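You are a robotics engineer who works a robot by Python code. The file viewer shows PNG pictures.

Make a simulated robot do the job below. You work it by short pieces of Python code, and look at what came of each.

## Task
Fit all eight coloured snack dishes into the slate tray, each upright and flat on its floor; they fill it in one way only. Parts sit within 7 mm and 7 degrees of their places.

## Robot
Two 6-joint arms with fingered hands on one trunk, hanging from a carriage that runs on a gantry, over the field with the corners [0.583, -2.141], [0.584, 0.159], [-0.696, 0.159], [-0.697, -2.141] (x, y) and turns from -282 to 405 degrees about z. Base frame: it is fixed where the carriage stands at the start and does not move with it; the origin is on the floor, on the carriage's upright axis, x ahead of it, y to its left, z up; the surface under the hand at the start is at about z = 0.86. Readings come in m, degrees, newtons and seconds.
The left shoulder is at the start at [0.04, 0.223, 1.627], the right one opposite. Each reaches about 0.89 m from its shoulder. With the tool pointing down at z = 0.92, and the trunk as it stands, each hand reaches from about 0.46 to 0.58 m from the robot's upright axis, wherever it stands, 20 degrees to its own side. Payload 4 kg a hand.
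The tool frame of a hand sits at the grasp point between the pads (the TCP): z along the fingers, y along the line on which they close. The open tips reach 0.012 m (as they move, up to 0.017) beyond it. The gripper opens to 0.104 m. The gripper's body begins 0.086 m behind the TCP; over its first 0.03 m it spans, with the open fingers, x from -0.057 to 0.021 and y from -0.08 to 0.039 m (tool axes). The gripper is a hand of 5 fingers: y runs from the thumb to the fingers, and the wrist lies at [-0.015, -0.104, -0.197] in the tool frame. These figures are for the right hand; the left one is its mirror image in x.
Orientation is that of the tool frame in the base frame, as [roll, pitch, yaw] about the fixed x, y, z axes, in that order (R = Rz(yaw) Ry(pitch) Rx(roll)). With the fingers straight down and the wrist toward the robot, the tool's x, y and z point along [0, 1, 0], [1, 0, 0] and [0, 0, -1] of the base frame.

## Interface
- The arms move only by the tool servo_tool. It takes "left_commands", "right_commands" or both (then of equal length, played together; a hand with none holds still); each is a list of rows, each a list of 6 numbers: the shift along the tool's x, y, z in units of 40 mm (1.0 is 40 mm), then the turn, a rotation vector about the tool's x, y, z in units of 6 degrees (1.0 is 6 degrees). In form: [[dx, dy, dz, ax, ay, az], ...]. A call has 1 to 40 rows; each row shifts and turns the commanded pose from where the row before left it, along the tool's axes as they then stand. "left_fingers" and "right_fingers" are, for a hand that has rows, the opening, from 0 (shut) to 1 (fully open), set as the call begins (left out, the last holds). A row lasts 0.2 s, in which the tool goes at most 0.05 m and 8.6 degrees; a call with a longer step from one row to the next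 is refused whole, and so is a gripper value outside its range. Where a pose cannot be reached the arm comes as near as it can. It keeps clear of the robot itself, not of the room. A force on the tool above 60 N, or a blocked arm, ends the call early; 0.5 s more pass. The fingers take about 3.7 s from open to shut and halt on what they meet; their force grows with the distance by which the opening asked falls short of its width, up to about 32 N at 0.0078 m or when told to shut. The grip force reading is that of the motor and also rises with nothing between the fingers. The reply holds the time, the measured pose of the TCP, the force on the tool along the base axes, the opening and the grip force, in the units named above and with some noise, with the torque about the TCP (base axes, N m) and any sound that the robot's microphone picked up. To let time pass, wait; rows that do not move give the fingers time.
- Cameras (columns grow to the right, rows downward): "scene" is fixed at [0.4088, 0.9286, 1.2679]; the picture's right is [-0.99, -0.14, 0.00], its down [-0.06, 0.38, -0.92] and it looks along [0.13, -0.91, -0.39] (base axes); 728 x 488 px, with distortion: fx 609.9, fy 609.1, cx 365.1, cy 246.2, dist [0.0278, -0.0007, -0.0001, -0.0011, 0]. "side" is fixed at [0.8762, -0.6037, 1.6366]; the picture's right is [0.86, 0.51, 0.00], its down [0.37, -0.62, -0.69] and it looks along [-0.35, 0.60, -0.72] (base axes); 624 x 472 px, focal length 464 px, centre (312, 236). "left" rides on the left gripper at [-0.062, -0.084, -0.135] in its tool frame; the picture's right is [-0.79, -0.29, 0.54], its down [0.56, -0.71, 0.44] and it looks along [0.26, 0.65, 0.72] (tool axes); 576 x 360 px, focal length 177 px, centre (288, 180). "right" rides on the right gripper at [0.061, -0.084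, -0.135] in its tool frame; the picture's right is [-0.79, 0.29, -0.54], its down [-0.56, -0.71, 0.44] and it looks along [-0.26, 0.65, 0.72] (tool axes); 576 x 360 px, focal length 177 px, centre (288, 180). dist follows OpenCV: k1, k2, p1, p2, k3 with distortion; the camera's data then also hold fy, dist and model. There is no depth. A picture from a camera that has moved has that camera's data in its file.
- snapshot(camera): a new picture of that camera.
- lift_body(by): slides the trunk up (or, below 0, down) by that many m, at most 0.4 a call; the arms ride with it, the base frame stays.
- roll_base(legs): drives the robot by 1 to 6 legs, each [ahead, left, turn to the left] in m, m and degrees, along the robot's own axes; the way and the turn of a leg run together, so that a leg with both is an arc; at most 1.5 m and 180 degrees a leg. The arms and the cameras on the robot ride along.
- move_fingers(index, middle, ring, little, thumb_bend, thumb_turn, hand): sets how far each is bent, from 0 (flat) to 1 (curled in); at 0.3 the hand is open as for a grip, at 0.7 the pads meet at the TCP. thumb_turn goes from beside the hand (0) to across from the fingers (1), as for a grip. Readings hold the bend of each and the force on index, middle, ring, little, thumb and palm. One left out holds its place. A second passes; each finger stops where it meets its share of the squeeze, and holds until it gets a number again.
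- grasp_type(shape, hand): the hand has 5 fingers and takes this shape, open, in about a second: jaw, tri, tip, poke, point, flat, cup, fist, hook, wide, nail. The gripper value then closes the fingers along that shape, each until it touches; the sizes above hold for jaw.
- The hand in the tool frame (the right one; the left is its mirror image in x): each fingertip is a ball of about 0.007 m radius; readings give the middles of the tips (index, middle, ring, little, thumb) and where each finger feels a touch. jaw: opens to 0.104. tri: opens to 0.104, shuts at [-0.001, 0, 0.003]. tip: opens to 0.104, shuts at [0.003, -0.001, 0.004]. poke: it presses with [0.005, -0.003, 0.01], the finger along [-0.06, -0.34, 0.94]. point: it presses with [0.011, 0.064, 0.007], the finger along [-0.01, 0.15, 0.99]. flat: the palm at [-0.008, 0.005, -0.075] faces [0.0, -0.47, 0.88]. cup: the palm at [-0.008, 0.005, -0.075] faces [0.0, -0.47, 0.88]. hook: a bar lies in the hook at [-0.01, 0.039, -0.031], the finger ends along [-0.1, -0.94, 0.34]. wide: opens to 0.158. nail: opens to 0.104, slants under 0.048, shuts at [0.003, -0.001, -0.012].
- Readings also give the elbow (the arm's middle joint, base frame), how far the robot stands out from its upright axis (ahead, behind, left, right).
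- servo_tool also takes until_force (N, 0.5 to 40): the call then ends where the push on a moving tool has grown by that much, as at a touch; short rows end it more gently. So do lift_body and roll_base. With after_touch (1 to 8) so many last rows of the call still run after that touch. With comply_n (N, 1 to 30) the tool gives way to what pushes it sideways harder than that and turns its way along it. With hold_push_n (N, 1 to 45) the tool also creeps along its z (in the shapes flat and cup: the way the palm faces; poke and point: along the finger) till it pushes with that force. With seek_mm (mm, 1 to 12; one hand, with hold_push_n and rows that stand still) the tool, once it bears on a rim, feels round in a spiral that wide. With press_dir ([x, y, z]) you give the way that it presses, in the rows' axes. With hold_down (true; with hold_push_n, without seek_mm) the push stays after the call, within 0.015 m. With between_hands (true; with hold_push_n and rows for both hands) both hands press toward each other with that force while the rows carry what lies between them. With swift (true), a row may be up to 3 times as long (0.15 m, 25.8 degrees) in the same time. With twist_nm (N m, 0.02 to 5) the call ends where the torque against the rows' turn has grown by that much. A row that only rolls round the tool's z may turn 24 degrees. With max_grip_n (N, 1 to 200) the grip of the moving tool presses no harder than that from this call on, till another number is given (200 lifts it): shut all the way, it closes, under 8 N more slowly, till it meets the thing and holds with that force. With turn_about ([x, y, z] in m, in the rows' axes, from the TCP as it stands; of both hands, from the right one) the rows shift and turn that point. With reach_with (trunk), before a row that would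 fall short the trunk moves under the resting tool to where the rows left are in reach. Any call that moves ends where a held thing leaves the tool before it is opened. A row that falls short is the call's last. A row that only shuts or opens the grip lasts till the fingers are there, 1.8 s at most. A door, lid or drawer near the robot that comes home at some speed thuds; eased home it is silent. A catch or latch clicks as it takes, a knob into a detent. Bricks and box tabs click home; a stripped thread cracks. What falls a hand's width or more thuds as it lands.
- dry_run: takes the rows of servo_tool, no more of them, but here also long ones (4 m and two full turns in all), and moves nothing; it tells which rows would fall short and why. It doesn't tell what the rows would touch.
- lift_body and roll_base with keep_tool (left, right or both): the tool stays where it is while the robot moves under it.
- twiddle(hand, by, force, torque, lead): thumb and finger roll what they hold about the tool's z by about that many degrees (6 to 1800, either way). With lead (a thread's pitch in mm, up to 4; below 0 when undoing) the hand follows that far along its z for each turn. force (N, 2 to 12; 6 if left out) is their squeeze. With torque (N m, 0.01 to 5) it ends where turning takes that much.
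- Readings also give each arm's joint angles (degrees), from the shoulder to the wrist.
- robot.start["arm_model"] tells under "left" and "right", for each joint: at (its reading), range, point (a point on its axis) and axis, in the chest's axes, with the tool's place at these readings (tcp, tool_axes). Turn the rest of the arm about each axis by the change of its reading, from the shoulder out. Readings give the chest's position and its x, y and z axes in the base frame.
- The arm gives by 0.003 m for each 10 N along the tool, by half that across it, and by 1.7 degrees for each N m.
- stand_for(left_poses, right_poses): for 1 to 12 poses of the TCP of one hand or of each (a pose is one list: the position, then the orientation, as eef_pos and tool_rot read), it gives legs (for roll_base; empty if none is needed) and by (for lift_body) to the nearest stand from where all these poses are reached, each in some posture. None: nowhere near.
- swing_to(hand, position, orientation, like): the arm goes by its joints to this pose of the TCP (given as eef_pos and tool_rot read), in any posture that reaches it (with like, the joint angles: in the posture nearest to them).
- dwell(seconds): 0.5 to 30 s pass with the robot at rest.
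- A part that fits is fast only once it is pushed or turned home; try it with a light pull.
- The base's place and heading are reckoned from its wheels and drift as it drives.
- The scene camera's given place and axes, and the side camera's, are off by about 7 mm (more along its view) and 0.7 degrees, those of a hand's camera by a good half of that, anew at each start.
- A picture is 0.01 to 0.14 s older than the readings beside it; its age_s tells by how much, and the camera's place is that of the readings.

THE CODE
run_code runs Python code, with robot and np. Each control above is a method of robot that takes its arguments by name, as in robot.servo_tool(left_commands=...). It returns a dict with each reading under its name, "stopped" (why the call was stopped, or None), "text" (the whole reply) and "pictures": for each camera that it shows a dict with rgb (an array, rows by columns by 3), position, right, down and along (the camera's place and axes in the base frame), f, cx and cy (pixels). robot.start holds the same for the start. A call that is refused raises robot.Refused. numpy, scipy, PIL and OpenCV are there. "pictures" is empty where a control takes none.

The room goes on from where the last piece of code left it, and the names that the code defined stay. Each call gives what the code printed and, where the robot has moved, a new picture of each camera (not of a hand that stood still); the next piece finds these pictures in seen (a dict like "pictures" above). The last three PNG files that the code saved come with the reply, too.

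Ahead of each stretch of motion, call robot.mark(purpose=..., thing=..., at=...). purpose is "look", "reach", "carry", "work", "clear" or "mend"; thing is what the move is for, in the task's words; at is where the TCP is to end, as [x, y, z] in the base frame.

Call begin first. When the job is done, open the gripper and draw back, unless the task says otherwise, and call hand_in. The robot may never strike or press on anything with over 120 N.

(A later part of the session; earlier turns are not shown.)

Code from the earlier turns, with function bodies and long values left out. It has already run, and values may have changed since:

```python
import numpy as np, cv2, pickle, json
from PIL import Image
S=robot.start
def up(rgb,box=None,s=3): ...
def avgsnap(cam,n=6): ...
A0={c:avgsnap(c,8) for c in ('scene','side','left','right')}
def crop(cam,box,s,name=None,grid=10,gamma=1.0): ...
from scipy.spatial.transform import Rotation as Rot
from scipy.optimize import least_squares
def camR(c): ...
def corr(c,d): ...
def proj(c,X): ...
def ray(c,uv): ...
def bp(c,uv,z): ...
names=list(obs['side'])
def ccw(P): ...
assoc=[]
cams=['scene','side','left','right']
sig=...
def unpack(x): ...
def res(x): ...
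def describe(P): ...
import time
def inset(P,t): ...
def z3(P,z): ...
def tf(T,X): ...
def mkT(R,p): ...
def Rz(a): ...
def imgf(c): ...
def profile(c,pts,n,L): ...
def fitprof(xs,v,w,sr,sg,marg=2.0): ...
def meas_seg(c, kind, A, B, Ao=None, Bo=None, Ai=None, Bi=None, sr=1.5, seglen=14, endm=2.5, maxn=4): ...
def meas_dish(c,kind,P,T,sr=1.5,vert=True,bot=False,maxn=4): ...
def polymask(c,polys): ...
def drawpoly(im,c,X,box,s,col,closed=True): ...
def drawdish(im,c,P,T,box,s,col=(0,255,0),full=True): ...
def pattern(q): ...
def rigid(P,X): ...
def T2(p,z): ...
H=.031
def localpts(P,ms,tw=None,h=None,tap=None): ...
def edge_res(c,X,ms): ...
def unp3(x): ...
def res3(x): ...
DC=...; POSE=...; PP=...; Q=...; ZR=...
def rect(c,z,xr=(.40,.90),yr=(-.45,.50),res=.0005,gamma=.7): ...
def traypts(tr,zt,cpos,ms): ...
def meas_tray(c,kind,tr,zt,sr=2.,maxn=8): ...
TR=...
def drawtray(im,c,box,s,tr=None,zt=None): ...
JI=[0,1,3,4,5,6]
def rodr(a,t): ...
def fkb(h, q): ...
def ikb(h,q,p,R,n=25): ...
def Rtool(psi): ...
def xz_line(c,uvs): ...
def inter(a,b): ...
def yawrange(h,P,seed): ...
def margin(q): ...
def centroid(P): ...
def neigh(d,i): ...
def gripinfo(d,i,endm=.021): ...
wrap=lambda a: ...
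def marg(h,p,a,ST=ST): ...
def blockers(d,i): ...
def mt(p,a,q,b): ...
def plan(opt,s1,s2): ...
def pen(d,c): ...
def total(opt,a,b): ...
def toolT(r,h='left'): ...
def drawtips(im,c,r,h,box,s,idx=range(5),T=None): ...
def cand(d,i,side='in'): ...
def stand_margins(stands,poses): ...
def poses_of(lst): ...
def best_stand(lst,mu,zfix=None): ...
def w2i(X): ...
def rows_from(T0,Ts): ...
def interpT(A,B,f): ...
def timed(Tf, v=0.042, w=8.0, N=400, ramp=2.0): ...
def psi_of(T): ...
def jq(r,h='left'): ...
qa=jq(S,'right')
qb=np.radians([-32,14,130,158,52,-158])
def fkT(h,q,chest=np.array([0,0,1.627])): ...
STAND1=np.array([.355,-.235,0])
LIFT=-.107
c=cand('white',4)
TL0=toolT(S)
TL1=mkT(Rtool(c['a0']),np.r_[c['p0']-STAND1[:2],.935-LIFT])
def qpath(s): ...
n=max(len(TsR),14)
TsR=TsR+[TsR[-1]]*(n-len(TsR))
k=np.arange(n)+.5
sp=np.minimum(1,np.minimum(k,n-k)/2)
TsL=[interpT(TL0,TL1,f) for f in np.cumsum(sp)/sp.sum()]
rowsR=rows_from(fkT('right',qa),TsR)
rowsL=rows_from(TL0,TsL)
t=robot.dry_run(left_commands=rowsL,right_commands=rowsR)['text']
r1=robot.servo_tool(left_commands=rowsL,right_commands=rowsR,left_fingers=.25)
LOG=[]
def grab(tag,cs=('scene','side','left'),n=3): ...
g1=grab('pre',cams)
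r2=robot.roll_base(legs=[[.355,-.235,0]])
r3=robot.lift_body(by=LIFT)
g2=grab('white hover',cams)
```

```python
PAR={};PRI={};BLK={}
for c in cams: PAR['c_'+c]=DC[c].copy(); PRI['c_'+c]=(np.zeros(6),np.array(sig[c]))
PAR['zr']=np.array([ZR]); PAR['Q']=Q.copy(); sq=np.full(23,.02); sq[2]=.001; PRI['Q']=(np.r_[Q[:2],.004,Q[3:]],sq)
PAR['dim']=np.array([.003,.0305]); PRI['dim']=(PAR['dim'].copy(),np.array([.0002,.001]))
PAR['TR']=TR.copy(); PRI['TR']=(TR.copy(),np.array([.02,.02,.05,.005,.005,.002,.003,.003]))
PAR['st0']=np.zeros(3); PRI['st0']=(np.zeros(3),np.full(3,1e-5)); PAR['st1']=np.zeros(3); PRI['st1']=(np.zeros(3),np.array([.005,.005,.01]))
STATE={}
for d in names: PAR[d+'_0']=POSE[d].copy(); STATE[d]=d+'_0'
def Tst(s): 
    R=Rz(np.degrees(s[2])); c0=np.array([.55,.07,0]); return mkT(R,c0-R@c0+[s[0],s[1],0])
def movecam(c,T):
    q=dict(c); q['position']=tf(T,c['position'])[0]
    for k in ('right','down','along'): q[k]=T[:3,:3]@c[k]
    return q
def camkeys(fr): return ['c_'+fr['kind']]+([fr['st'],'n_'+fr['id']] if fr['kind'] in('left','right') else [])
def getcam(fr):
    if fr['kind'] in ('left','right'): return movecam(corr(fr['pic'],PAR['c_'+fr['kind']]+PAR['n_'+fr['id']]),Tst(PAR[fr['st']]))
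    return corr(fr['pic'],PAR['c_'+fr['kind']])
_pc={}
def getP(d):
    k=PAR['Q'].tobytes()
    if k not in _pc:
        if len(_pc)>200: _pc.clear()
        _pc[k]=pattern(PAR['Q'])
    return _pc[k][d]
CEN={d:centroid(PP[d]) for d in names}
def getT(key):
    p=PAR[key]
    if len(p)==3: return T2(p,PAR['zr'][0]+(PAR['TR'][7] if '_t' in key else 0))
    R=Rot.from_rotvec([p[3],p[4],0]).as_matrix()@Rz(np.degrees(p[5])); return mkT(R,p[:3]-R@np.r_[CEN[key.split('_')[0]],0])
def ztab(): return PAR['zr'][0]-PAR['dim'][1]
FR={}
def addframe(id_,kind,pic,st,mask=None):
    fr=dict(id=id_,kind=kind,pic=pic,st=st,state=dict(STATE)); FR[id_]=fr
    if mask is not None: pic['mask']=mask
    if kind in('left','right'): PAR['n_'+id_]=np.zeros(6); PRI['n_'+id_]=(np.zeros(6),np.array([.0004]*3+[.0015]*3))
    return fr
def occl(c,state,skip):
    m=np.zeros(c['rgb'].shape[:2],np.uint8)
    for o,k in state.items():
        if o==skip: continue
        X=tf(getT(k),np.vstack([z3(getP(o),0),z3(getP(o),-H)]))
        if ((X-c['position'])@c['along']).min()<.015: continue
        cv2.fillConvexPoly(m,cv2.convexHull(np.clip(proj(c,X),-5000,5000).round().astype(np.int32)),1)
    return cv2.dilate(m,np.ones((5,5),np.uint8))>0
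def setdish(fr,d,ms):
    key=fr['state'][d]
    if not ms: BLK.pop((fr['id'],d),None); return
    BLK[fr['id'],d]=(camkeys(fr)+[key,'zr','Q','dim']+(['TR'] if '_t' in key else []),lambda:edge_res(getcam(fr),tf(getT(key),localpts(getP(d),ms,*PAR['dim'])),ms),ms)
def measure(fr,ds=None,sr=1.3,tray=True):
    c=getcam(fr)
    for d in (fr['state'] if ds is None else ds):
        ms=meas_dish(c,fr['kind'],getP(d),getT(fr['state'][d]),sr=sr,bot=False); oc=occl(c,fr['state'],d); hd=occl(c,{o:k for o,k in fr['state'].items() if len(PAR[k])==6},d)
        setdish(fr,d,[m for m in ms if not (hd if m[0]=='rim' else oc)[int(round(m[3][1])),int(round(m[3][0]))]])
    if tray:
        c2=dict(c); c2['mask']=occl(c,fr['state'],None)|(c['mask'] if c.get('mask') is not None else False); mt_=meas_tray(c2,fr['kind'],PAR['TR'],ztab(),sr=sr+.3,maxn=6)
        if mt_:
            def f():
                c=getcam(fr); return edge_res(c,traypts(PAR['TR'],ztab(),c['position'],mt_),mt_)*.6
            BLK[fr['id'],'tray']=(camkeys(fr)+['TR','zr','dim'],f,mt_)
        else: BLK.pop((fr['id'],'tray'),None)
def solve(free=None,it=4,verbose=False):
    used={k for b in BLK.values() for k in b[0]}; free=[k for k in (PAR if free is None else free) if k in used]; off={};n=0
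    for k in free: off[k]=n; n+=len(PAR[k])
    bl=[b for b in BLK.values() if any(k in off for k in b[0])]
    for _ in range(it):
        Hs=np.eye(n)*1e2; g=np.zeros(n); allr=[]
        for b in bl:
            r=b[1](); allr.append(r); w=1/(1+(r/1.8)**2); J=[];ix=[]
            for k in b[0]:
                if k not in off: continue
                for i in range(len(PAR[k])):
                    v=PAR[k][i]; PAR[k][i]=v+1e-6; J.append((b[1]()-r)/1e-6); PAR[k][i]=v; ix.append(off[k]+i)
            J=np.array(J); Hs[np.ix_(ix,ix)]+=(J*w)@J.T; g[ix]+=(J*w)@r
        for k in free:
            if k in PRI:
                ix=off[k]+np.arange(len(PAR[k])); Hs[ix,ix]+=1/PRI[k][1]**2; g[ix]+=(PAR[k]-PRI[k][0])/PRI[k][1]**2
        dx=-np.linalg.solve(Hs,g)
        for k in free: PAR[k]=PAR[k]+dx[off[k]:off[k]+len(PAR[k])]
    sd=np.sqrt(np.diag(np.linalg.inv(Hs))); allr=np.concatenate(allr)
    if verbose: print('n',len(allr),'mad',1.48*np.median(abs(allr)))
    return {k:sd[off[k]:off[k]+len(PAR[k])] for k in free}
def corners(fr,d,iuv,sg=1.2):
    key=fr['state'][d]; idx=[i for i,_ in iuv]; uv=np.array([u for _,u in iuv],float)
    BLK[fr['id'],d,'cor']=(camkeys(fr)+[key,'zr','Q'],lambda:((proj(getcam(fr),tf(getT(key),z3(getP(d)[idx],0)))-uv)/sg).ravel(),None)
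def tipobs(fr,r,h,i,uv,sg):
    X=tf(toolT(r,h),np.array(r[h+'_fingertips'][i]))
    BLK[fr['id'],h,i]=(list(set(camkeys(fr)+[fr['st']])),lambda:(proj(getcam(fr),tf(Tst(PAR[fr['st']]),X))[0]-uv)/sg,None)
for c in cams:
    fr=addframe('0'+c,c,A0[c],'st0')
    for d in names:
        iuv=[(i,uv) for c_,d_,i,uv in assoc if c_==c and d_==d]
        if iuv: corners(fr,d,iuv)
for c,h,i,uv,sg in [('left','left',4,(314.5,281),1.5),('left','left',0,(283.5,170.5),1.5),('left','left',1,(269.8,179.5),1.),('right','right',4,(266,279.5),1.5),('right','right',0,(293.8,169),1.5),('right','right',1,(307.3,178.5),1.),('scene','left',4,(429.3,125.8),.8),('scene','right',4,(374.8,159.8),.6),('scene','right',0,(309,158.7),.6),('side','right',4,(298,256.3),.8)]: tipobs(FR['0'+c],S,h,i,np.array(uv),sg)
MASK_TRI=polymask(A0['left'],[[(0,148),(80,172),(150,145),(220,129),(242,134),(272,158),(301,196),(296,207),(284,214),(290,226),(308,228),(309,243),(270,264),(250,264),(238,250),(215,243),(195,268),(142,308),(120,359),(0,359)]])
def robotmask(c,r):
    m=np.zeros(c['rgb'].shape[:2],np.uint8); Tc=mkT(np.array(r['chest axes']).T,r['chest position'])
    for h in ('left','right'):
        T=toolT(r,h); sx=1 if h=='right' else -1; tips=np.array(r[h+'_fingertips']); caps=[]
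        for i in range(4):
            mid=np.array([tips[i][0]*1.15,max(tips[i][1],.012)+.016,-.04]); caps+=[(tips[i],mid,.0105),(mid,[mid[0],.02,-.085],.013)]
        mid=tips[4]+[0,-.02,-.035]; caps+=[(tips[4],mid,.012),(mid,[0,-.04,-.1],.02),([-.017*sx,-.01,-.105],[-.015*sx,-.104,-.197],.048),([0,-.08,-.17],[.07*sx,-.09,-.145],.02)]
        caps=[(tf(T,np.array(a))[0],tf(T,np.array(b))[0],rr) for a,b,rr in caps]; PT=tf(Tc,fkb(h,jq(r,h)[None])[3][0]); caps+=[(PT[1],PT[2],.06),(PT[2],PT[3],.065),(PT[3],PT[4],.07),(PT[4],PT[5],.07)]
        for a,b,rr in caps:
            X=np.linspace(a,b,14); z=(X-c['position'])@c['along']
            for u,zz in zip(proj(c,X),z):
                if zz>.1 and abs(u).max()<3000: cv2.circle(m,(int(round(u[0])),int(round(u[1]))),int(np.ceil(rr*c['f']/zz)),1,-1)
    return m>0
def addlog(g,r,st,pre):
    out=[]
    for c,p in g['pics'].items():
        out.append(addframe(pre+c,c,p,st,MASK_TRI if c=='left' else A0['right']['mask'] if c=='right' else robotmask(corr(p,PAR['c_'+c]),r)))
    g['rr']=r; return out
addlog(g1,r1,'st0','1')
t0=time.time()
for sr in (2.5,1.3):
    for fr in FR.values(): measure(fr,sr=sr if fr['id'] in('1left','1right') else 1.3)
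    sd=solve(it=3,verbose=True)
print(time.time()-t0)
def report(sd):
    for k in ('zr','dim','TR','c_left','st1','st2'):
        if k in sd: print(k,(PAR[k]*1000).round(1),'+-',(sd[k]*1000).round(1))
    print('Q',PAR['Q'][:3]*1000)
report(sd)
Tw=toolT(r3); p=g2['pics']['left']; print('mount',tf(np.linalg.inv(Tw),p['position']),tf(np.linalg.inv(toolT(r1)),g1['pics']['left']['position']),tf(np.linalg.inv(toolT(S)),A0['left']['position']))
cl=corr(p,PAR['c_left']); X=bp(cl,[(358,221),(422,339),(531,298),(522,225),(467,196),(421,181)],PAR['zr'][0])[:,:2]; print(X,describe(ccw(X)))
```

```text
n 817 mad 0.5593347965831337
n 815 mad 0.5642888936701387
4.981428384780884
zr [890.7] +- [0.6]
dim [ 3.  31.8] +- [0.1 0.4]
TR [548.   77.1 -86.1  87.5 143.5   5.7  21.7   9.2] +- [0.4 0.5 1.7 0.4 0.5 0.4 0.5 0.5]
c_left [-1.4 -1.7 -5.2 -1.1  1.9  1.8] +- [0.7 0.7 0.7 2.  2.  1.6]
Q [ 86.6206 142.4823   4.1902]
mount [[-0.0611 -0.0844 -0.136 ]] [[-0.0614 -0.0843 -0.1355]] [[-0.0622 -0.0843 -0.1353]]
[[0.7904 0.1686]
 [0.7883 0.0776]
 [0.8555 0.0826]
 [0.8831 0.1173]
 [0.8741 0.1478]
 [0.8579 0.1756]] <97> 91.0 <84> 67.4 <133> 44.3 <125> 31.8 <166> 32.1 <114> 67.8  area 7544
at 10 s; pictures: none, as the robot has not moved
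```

```python
uvs=[(422,339),(531,298),(522,225),(467,196),(421,181),(358,221)]
PAR['white_1']=rigid(getP('white'),bp(cl,uvs,PAR['zr'][0])[:,:2]); STATE['white']='white_1'
f2=addlog(g2,r3,'st1','2'); FR.pop('2right'); corners(FR['2left'],'white',[(i,u) for i,u in enumerate(uvs) if i!=3],2.)
for sr in (3,1.5,1.3):
    for k in ('2scene','2side','2left'): measure(FR[k],sr=sr)
    sd=solve(it=2,verbose=True)
report(sd)
def stats(fr): print(fr['id'],{k[1]:(len(b[2]),round(float(np.sqrt(np.mean(b[1]()**2))),1)) for k,b in BLK.items() if k[0]==fr['id'] and b[2]})
def show(fr,box,sc,name=None,gamma=.8,tips=None,extra=None):
    c=getcam(fr); im=crop(fr['pic'],box,sc,gamma=gamma,grid=20)
    for d,k in fr['state'].items(): drawdish(im,c,getP(d),getT(k),box,sc,full=False)
    for i in range(4):
        for t,col in (('tfloor',(255,255,0)),('tsil',(0,255,255))): drawpoly(im,c,traypts(PAR['TR'],ztab(),c['position'],[(t,i,f) for f in np.linspace(0,1,8)]),box,sc,col,False)
    for k,b in BLK.items():
        if k[0]==fr['id'] and b[2]:
            for m in b[2]: cv2.circle(im,tuple(((m[3]-box[:2]+.5)*sc-.5).round().astype(int).tolist()),2,(255,0,255),-1)
    if tips is not None: drawtips(im,c,tips,'left',box,sc,(0,1,4),Tst(PAR[fr['st']])@toolT(tips))
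    if extra: extra(im,c,box,sc)
    if name: Image.fromarray(im).save(name)
    return im
for k in ('2scene','2side','2left'): stats(FR[k])
show(FR['2left'],(150,80,550,360),4,'a.png',tips=r3); show(FR['2side'],(200,120,520,420),4,'b.png',tips=r3)
PP=pattern(PAR['Q'])
def grip_pose(d,i,T,depth=.0075,side='in'):
    g,an,L,off,dep=gripinfo(d,i)
    return T@mkT(Rtool(an+(0 if side=='in' else 180)),np.r_[g,-(depth-.0035)])
CH=np.array([[.3535,-.2338,.2,1.5208]])
def mg(T,dz=(0,.06)): return stand_margins(CH,np.array([np.r_[T[:3,3]+[0,0,z],psi_of(T)] for z in dz])).ravel().round()
def Ttarget(): return T2(np.r_[PAR['TR'][:2],PAR['TR'][2]+np.pi],PAR['zr'][0]+PAR['TR'][7])
for i in (0,1,4):
    G=grip_pose('white',i,getT('white_1')); G2=grip_pose('white',i,Ttarget()); print(i,G[:3,3],psi_of(G),mg(G),psi_of(G2),mg(G2))
```

```text
n 1002 mad 0.5761483282394069
n 1015 mad 0.5590307132076151
n 1014 mad 0.5473028829938265
zr [891.] +- [0.6]
dim [ 3.  31.9] +- [0.1 0.3]
TR [547.9  77.  -86.2  87.7 143.5   5.4  22.    9.2] +- [0.4 0.5 1.6 0.3 0.4 0.4 0.4 0.4]
c_left [-0.  -0.3 -5.   2.9 -0.4  1.3] +- [0.7 0.6 0.6 1.6 1.6 1.5]
st1 [-2.2  1.9 -4.8] +- [1.  1.1 2.3]
Q [ 86.7068 142.7442   4.4037]
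2scene {'yellow': (13, 0.4), 'teal': (13, 0.7), 'green': (12, 1.4), 'white': (7, 1.4), 'pink': (4, 0.9), 'blue': (7, 1.1), 'orange': (7, 1.4), 'red': (8, 0.9), 'tray': (30, 0.8)}
2side {'green': (3, 0.5), 'white': (6, 1.2), 'pink': (7, 0.5), 'blue': (12, 1.1), 'orange': (9, 0.4), 'red': (4, 0.6), 'tray': (9, 0.5)}
2left {'green': (12, 0.7), 'white': (20, 0.5), 'tray': (6, 1.3)}
0 [0.8312 0.0831 0.887 ] -85.77486948052487 [15. 25.] -89.13896920184527 [31. 23.]
1 [0.8652 0.1011 0.887 ] -38.521039664307665 [31. 40.] -41.88513938562807 [24. 17.]
4 [0.8238 0.171  0.887 ] 95.77988768660477 [26. 32.] 92.41578796528437 [30. 26.]
at 10 s; pictures: a.png, b.png
```

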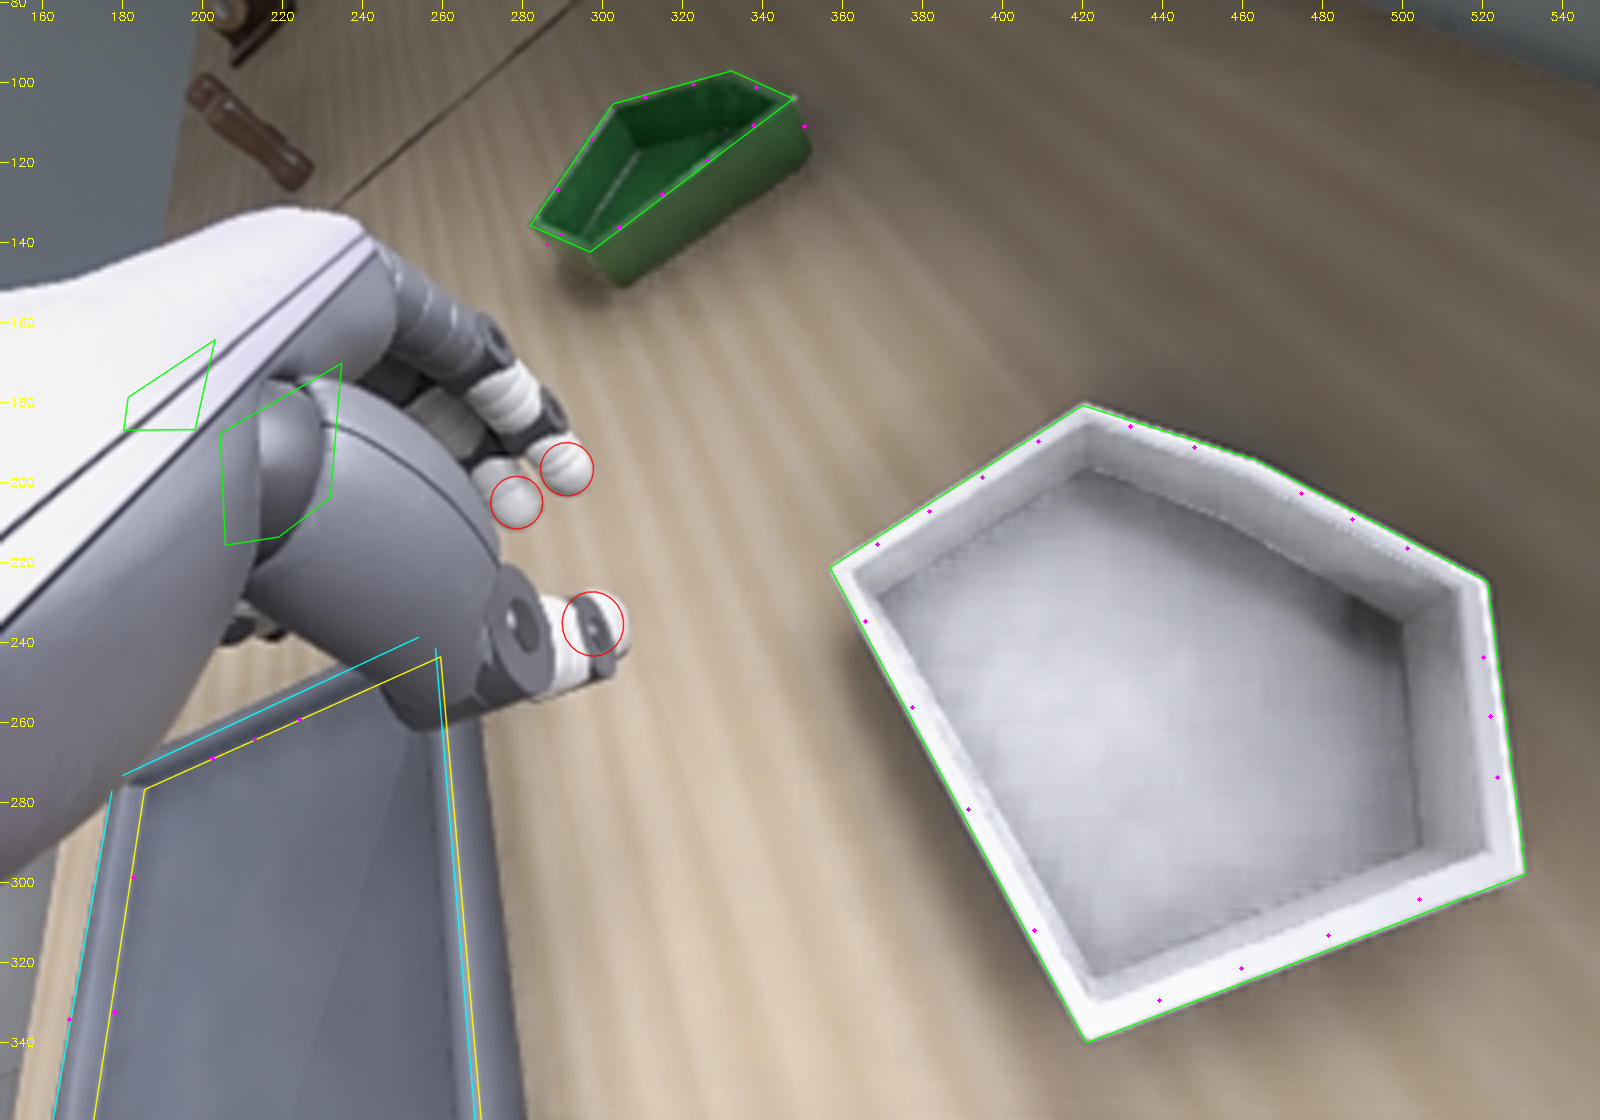

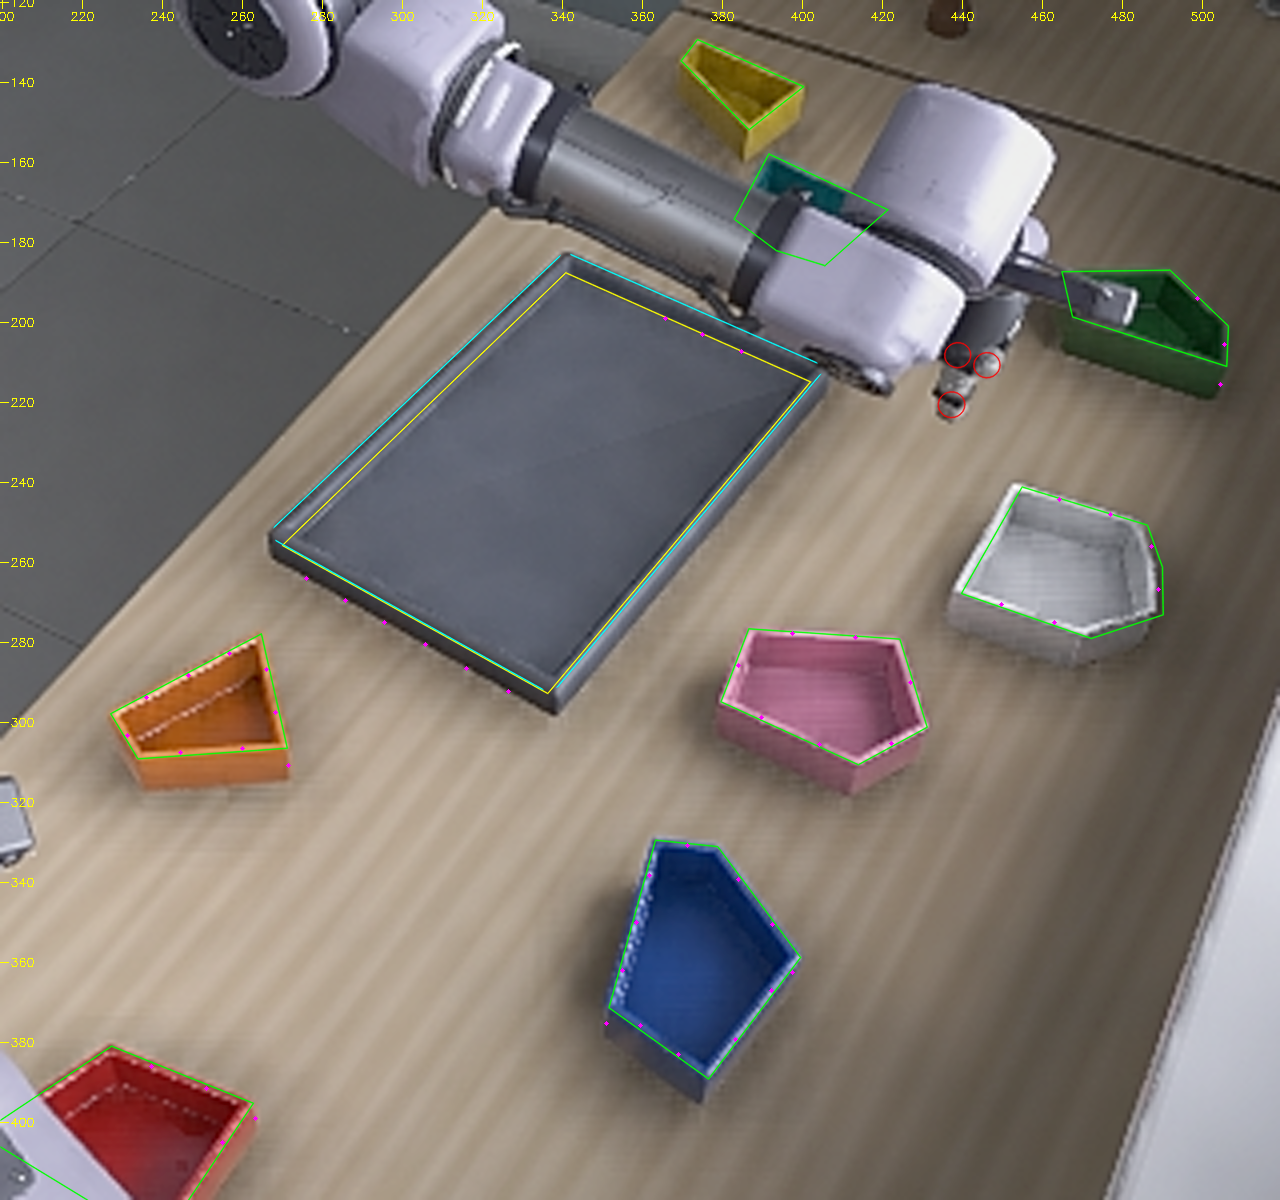

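```python
g3=grab('white hover2')
for c in ('scene','side','left'):
    a=cv2.cvtColor(g2['pics'][c]['rgb'],cv2.COLOR_RGB2GRAY).astype(np.float32); b=cv2.cvtColor(g3['pics'][c]['rgb'],cv2.COLOR_RGB2GRAY).astype(np.float32)
    x0,y0,x1,y1={'scene':(135,225,190,285),'side':(425,230,500,295),'left':(340,165,550,355)}[c]
    W=np.eye(2,3,dtype=np.float32); print(c,cv2.findTransformECC(a[y0:y1,x0:x1],b[y0:y1,x0:x1],W,cv2.MOTION_TRANSLATION)[1][:,2],g2['pics'][c]['position'],g3['pics'][c]['position'],g3['pics'][c]['age_s'])
crop(g3['pics']['left'],(150,230,300,360),8,'a.png',gamma=.7)
crop(g1['pics']['right'],(0,0,230,210),6,'b.png',gamma=.7)
```

```text
scene [-0.0011  0.0033] [0.4088 0.9286 1.2679] [0.4088 0.9286 1.2679] 0.069
side [ 0.003  -0.0027] [ 0.8762 -0.6037  1.6366] [ 0.8762 -0.6037  1.6366] 0.099
left [ 0.0043 -0.0047] [0.8053 0.1055 1.0706] [0.8053 0.1055 1.0706] 0.046
at 10 s; pictures: a.png, b.png
```

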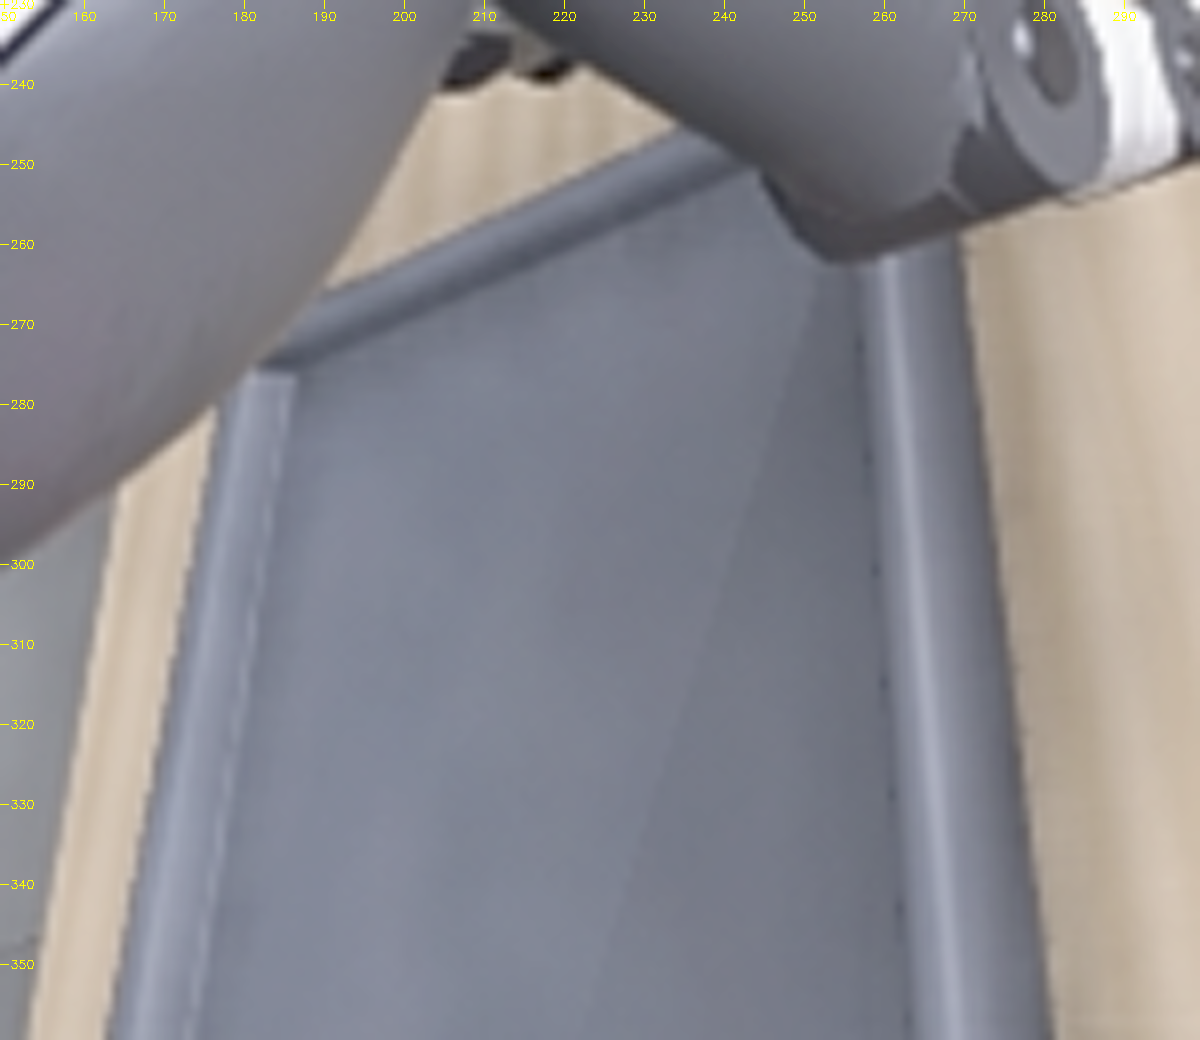

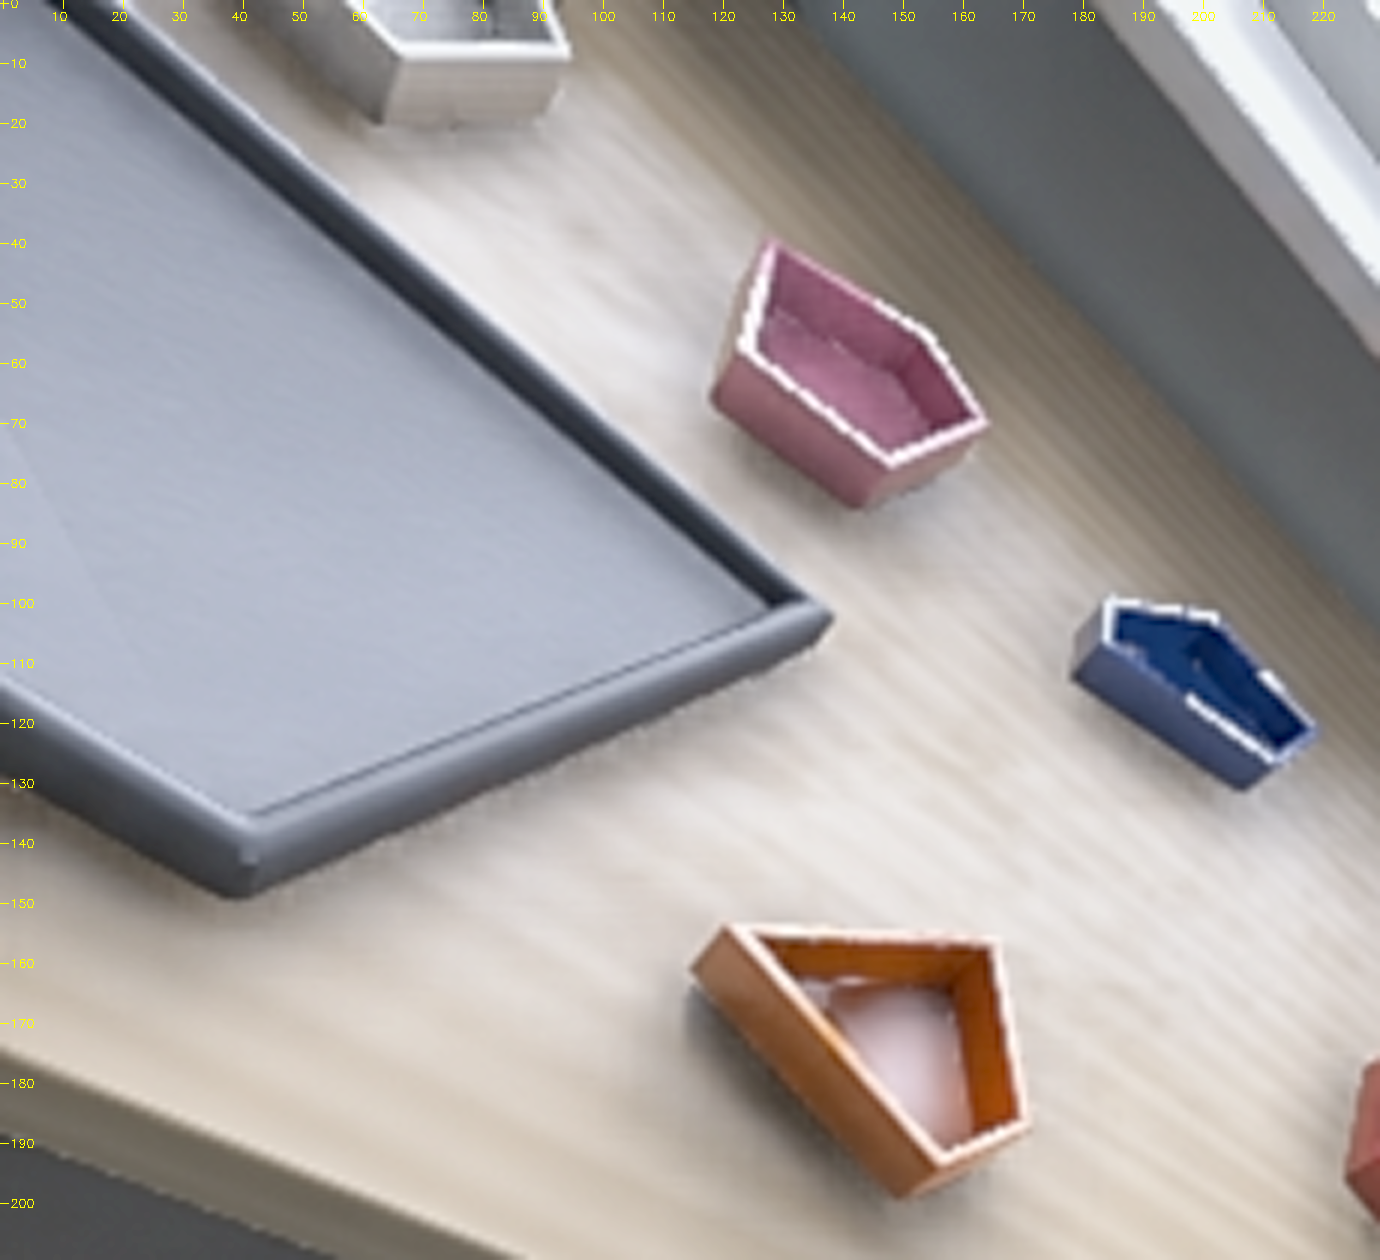

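```python
def fit_single(fr,d,sr=(2.5,1.5)):
    c=getcam(fr); k=fr['state'][d]; T0=getT(k); cen=tf(T0,np.r_[CEN[d],0])[0]
    def TT(x):
        R=Rz(np.degrees(x[2])); return mkT(R,cen-R@cen+[x[0],x[1],0])@T0
    x=np.zeros(3)
    for s_ in sr:
        ms=[m for m in meas_dish(c,fr['kind'],getP(d),TT(x),sr=s_,vert=False)]
        if len(ms)<4: return None
        X=localpts(getP(d),ms); s=least_squares(lambda x:edge_res(c,tf(TT(x),X),ms),x,loss='soft_l1',x_scale=.001); x=s.x
    return (round(x[0]*1e3,1),round(x[1]*1e3,1),round(np.degrees(x[2]),1),len(ms),round(float(np.sqrt(np.mean(s.fun**2))),1))
for k,fr in FR.items():
    o={d:fit_single(fr,d) for d in names}; print(k,{d[:3]:tuple(map(float,v)) for d,v in o.items() if v})
print({k:(v*1000).round(1).tolist() for k,v in PAR.items() if k[:2] in('n_','c_')})
show(FR['2scene'],(60,190,300,380),6,'a.png',tips=r3); show(FR['1left'],(250,150,576,310),5,'b.png',tips=r1)
im=np.hstack([show(FR['1scene'],(450,215,520,285),10,tips=r1),show(FR['1side'],(315,40,385,110),10,tips=r1),show(FR['1side'],(95,160,165,230),10,extra=lambda im,c,b,s:drawtips(im,c,r1,'right',b,s))]); Image.fromarray(im).save('c.png')
```

```text
0scene {'yel': (-0.0, 0.0, -0.0, 11.0, 0.3), 'tea': (-0.0, -0.1, -0.3, 11.0, 0.3), 'gre': (-0.2, 0.1, -0.1, 11.0, 1.2), 'whi': (-0.1, -0.1, 0.0, 11.0, 0.4), 'pin': (0.1, -0.2, 0.6, 8.0, 0.5), 'blu': (-0.6, 1.1, 2.1, 5.0, 0.7), 'ora': (0.6, 0.2, 3.4, 6.0, 1.0)}
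0side {'yel': (0.3, -0.1, -0.4, 4.0, 0.4), 'tea': (0.1, 0.1, 0.2, 6.0, 0.7), 'gre': (0.6, -0.6, -0.6, 7.0, 0.5), 'whi': (-0.1, -0.1, -0.8, 9.0, 0.6), 'pin': (-0.0, 0.1, 0.0, 7.0, 0.4), 'blu': (0.2, -0.2, -0.1, 10.0, 0.7), 'ora': (0.0, -0.1, 0.3, 8.0, 0.4), 'red': (0.2, 0.0, 0.1, 8.0, 0.5)}
0left {'tea': (0.1, 0.3, -0.2, 7.0, 0.7), 'gre': (-0.1, -0.5, 0.2, 5.0, 0.4), 'whi': (-0.4, 0.1, 1.5, 8.0, 1.7), 'pin': (0.4, 0.0, -0.1, 7.0, 0.4), 'blu': (0.3, 0.5, 0.8, 6.0, 0.9)}
0right {'whi': (0.1, -0.0, 0.0, 14.0, 0.3), 'pin': (0.0, 0.1, -0.0, 9.0, 0.6), 'red': (-0.4, -0.3, 0.4, 8.0, 0.7)}
1scene {'yel': (-0.0, 0.0, 0.0, 11.0, 0.2), 'tea': (-0.1, -0.0, -0.0, 11.0, 0.5), 'gre': (-0.2, 0.1, -0.1, 11.0, 1.3), 'whi': (-0.1, -0.1, 0.0, 11.0, 0.4), 'pin': (0.0, -0.2, 0.4, 8.0, 0.6), 'blu': (-0.6, 1.0, 1.9, 5.0, 0.6), 'ora': (0.4, 0.3, 3.8, 6.0, 1.0), 'red': (0.4, 0.4, -2.0, 6.0, 1.1)}
1side {'yel': (0.4, -0.3, -0.4, 4.0, 0.5), 'tea': (0.2, 0.1, -0.1, 6.0, 0.7), 'gre': (0.6, -0.5, -0.6, 7.0, 0.5), 'whi': (-0.1, -0.1, -0.7, 9.0, 0.6), 'pin': (-0.0, 0.1, 0.0, 7.0, 0.5), 'blu': (0.2, -0.3, -0.2, 10.0, 0.7), 'ora': (-0.1, -0.1, 0.1, 8.0, 0.4), 'red': (0.1, 0.0, 0.1, 8.0, 0.4)}
1left {'yel': (1.4, 2.4, 0.2, 11.0, 0.8)}
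1right {'pin': (-0.0, -0.3, -0.0, 7.0, 0.4), 'blu': (-0.2, 0.6, 0.4, 5.0, 0.6), 'ora': (-0.1, 0.1, -0.1, 9.0, 0.7), 'red': (0.3, 0.2, -0.1, 4.0, 0.4)}
2scene {'yel': (0.1, -0.0, -0.1, 11.0, 0.3), 'tea': (0.1, -0.1, -0.4, 11.0, 0.3), 'gre': (-0.2, 0.0, -0.2, 11.0, 1.0), 'whi': (0.2, -1.0, 0.4, 6.0, 0.3), 'pin': (0.1, -0.5, 0.2, 4.0, 0.6), 'blu': (-0.7, 1.2, 3.1, 5.0, 0.7), 'ora': (0.6, 0.2, 3.2, 6.0, 1.0), 'red': (1.9, -4.5, 17.2, 6.0, 2.7)}
2side {'whi': (-4.5, 0.2, -0.1, 9.0, 0.4), 'pin': (-0.0, 0.2, -0.0, 7.0, 0.4), 'blu': (0.1, 0.0, -0.0, 10.0, 0.3), 'ora': (-0.1, -0.1, 0.2, 8.0, 0.3)}
2left {'gre': (-0.1, 0.0, -0.4, 10.0, 0.6), 'whi': (0.0, -0.0, 0.0, 20.0, 0.6)}
{'c_scene': [-5.5, 5.7, -8.8, -7.2, -8.0, 4.4], 'c_side': [1.1, -0.7, 6.6, 6.9, 1.3, 2.1], 'c_left': [-0.0, -0.3, -5.0, 2.9, -0.4, 1.3], 'c_right': [-2.2, -1.0, -4.4, -2.0, -2.4, -2.9], 'n_0left': [0.0, 0.1, -0.1, -0.4, 2.1, 1.5], 'n_0right': [-0.1, 0.2, 0.0, -0.8, 0.1, -0.3], 'n_1left': [-0.1, -0.2, -0.1, -0.4, -0.7, -1.7], 'n_1right': [0.0, -0.3, -0.1, 0.6, -0.3, 0.2], 'n_2left': [0.1, 0.1, 0.2, 1.1, -1.4, 0.3], 'n_2right': [0.0, 0.0, 0.0, 0.0, 0.0, 0.0]}
at 10 s; pictures: a.png, b.png
```

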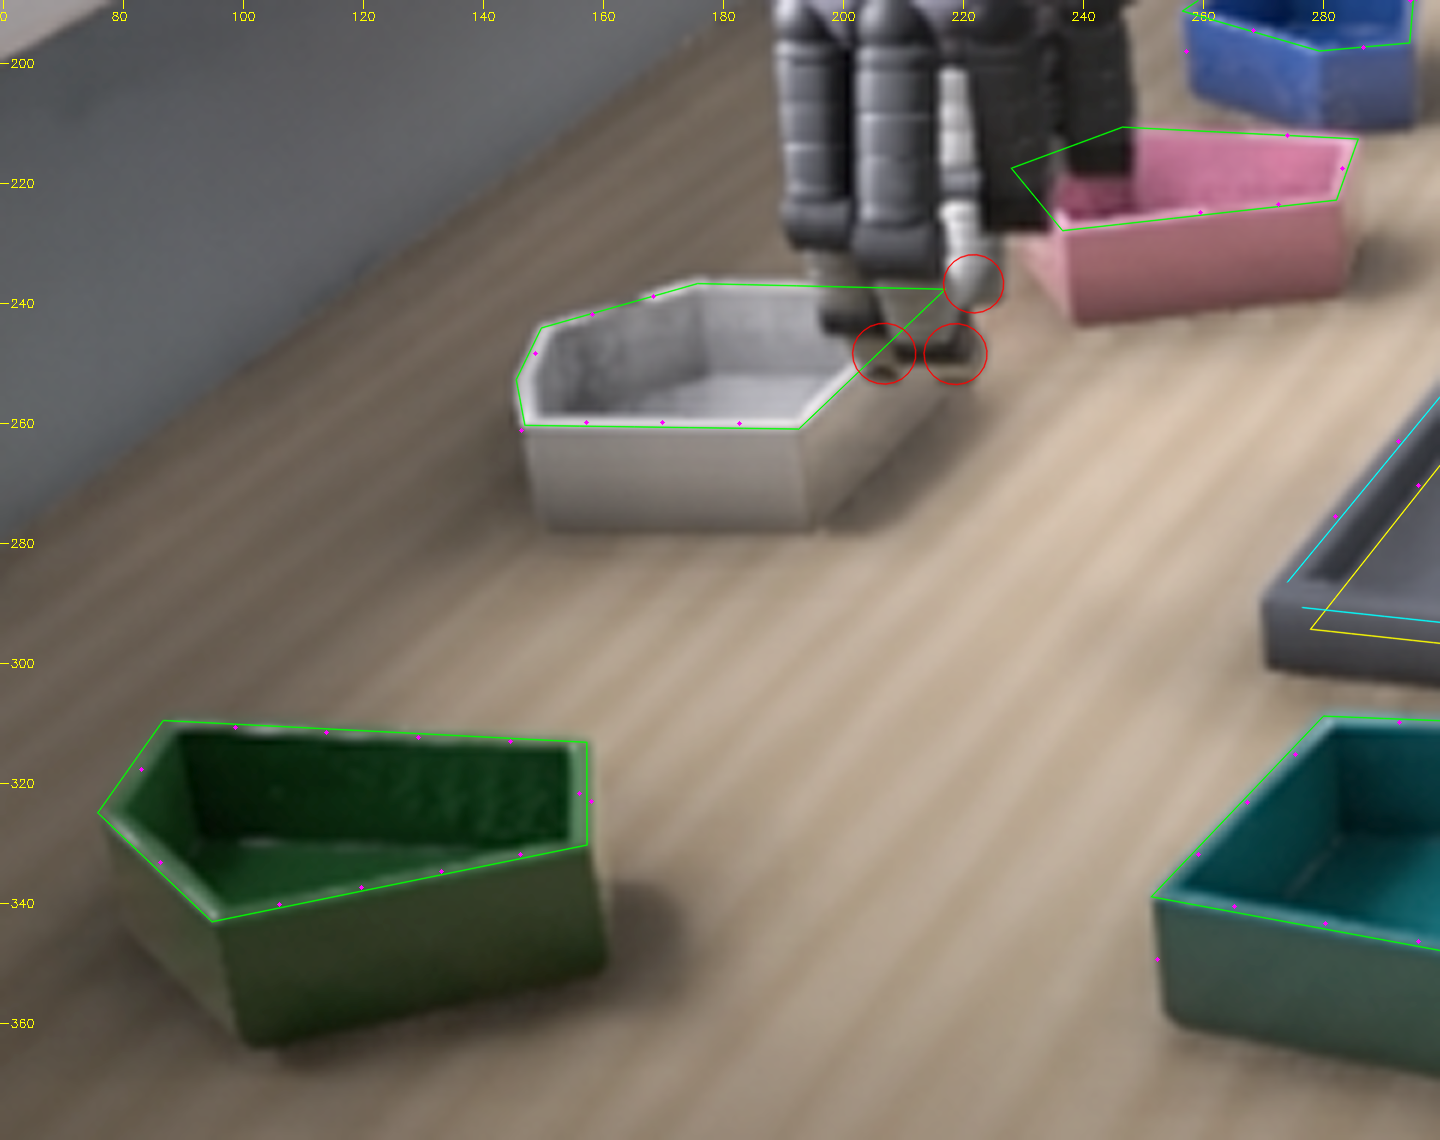

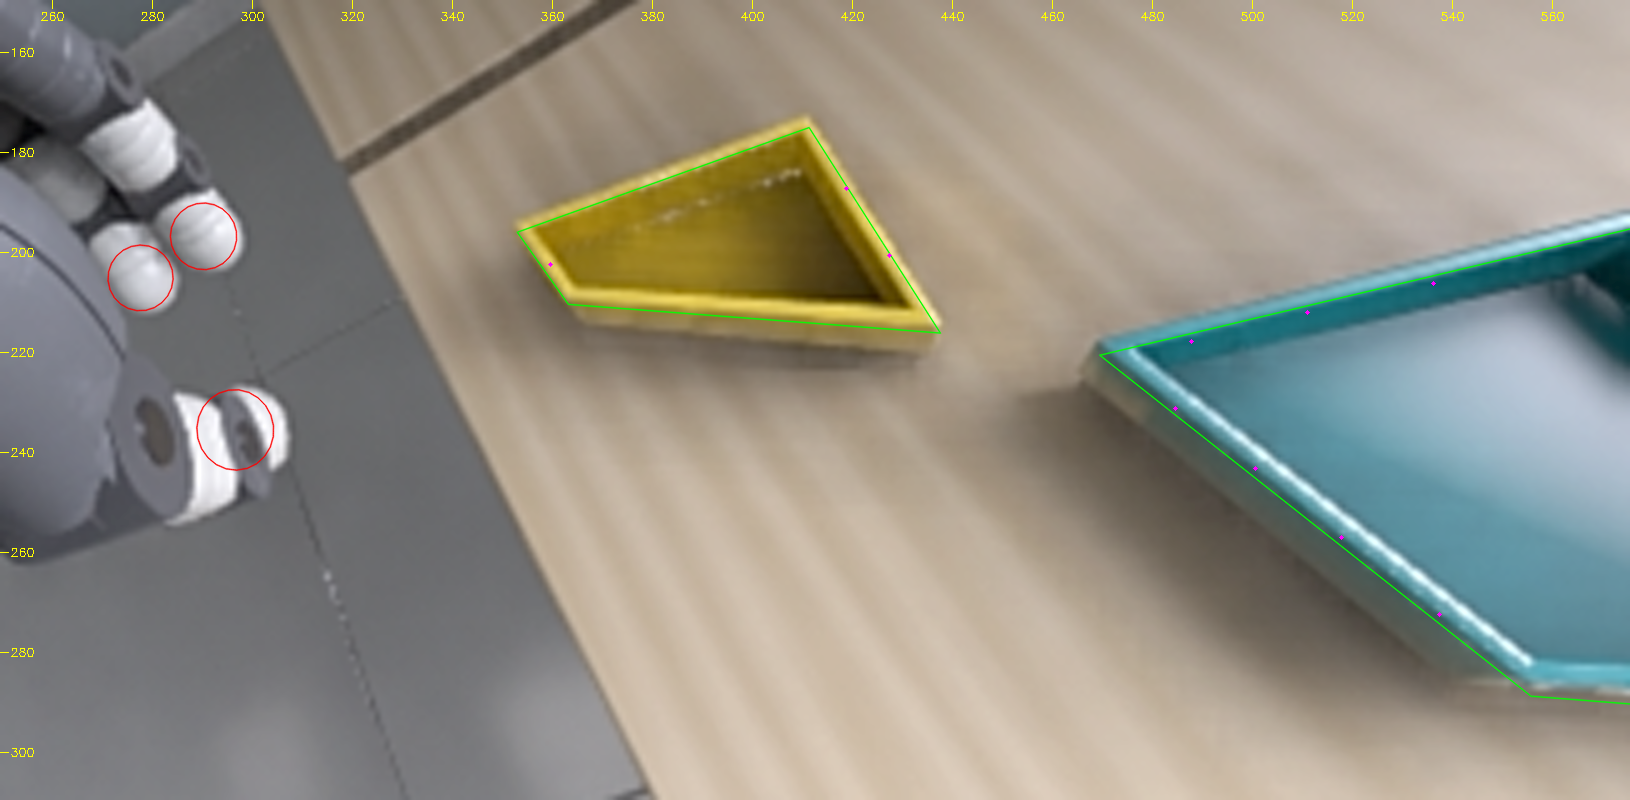

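```python
for k in ('2scene','2side'): FR[k]['state'].pop('white'); BLK.pop((k,'white'),None)
for k in list(BLK):
    if k[0]=='1left': BLK.pop(k)
cv_=lambda X,Y,box,s:(box[0]+X/s-.5,box[1]+Y/s-.5)
b=(250,150)
corners(FR['1left'],'yellow',[(3,cv_(514,220,b,5)),(2,cv_(809,116,b,5)),(1,cv_(943,324,b,5)),(0,cv_(568,299,b,5))],.6)
corners(FR['1left'],'teal',[(4,cv_(1099,341,b,5)),(0,cv_(1533,680,b,5))],.6)
for k,r in (('1left',r1),('2left',r3)):
    for i,uv,sg in ((0,(291,197),1.),(1,(278.3,205),1.),(4,(299.5,235.3),1.5)): tipobs(FR[k],r,'left',i,np.array(uv),sg)
tipobs(FR['2scene'],r3,'left',4,np.array((221,236.3)),.8)
solve(it=4)
for rep in range(2):
    for fr in FR.values(): measure(fr,sr=1.2)
    sd=solve(it=3,verbose=True)
report(sd)
for k in ('1left','2left','0left'): stats(FR[k])
print({k:(v*1000).round(1).tolist() for k,v in PAR.items() if k[:2] in('n_','c_')})
cs,cd,cl=getcam(FR['2scene']),getcam(FR['2side']),getcam(FR['2left'])
def sill(im,c,box,s):
    for z in (1.027,1.0): drawpoly(im,c,[(.934,y,z) for y in np.linspace(-.6,.6,20)],box,s,(255,0,0),False)
    if c['f']>400:
        for dx in (.02,.04): drawpoly(im,c,[cl['position']+[dx,0,-.03],cl['position']+[dx,0,.03]],box,s,(255,255,0),False)
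show(FR['2scene'],(0,40,320,280),4,'a.png',extra=sill,tips=r3); show(FR['2side'],(400,110,624,340),4,'b.png',extra=sill,tips=r3)
im=np.hstack([show(FR['1scene'],(450,215,520,285),7,tips=r1),show(FR['1side'],(315,40,385,110),7,tips=r1),show(FR['1side'],(95,160,165,230),7,extra=lambda im,c,b,s:drawtips(im,c,r1,'right',b,s))]); Image.fromarray(im).save('c.png')
```

```text
n 1034 mad 0.5234728791828251
n 1038 mad 0.5309005083602302
zr [890.9] +- [0.5]
dim [ 3. 32.] +- [0.1 0.3]
TR [548.   77.9 -87.1  87.7 143.4   5.7  22.    9.3] +- [0.4 0.5 1.6 0.3 0.4 0.4 0.5 0.4]
c_left [-0.6  0.3 -4.8  4.6 -0.   4.9] +- [0.5 0.5 0.5 1.6 1.6 1.3]
st1 [0.2 1.5 0. ] +- [1.  1.  3.1]
Q [ 86.6082 142.4603   4.1061]
1left {'yellow': (11, 0.4), 'teal': (8, 0.8)}
2left {'green': (12, 0.6), 'white': (20, 0.5), 'tray': (6, 1.3)}
0left {'yellow': (4, 0.4), 'teal': (7, 0.8), 'green': (5, 0.8), 'white': (8, 0.7), 'pink': (9, 0.7), 'blue': (7, 1.0), 'tray': (19, 1.0)}
{'c_scene': [-6.3, 5.8, -11.5, -7.6, -7.3, 5.2], 'c_side': [0.6, -1.1, 5.7, 6.8, 2.2, 2.8], 'c_left': [-0.6, 0.3, -4.8, 4.6, -0.0, 4.9], 'c_right': [-2.5, -1.2, -4.8, -2.6, -2.1, -2.1], 'n_0left': [-0.1, 0.0, -0.3, -0.8, 1.1, -1.3], 'n_0right': [-0.1, 0.1, 0.2, -0.7, 0.2, -0.2], 'n_1left': [-0.0, 0.1, 0.2, 0.0, 0.0, 1.2], 'n_1right': [0.0, -0.1, -0.2, 0.5, -0.4, 0.1], 'n_2left': [0.1, -0.1, 0.0, 1.0, -1.1, 0.3], 'n_2right': [0.0, 0.0, 0.0, 0.0, 0.0, 0.0]}
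at 10 s; pictures: a.png, b.png, c.png
```

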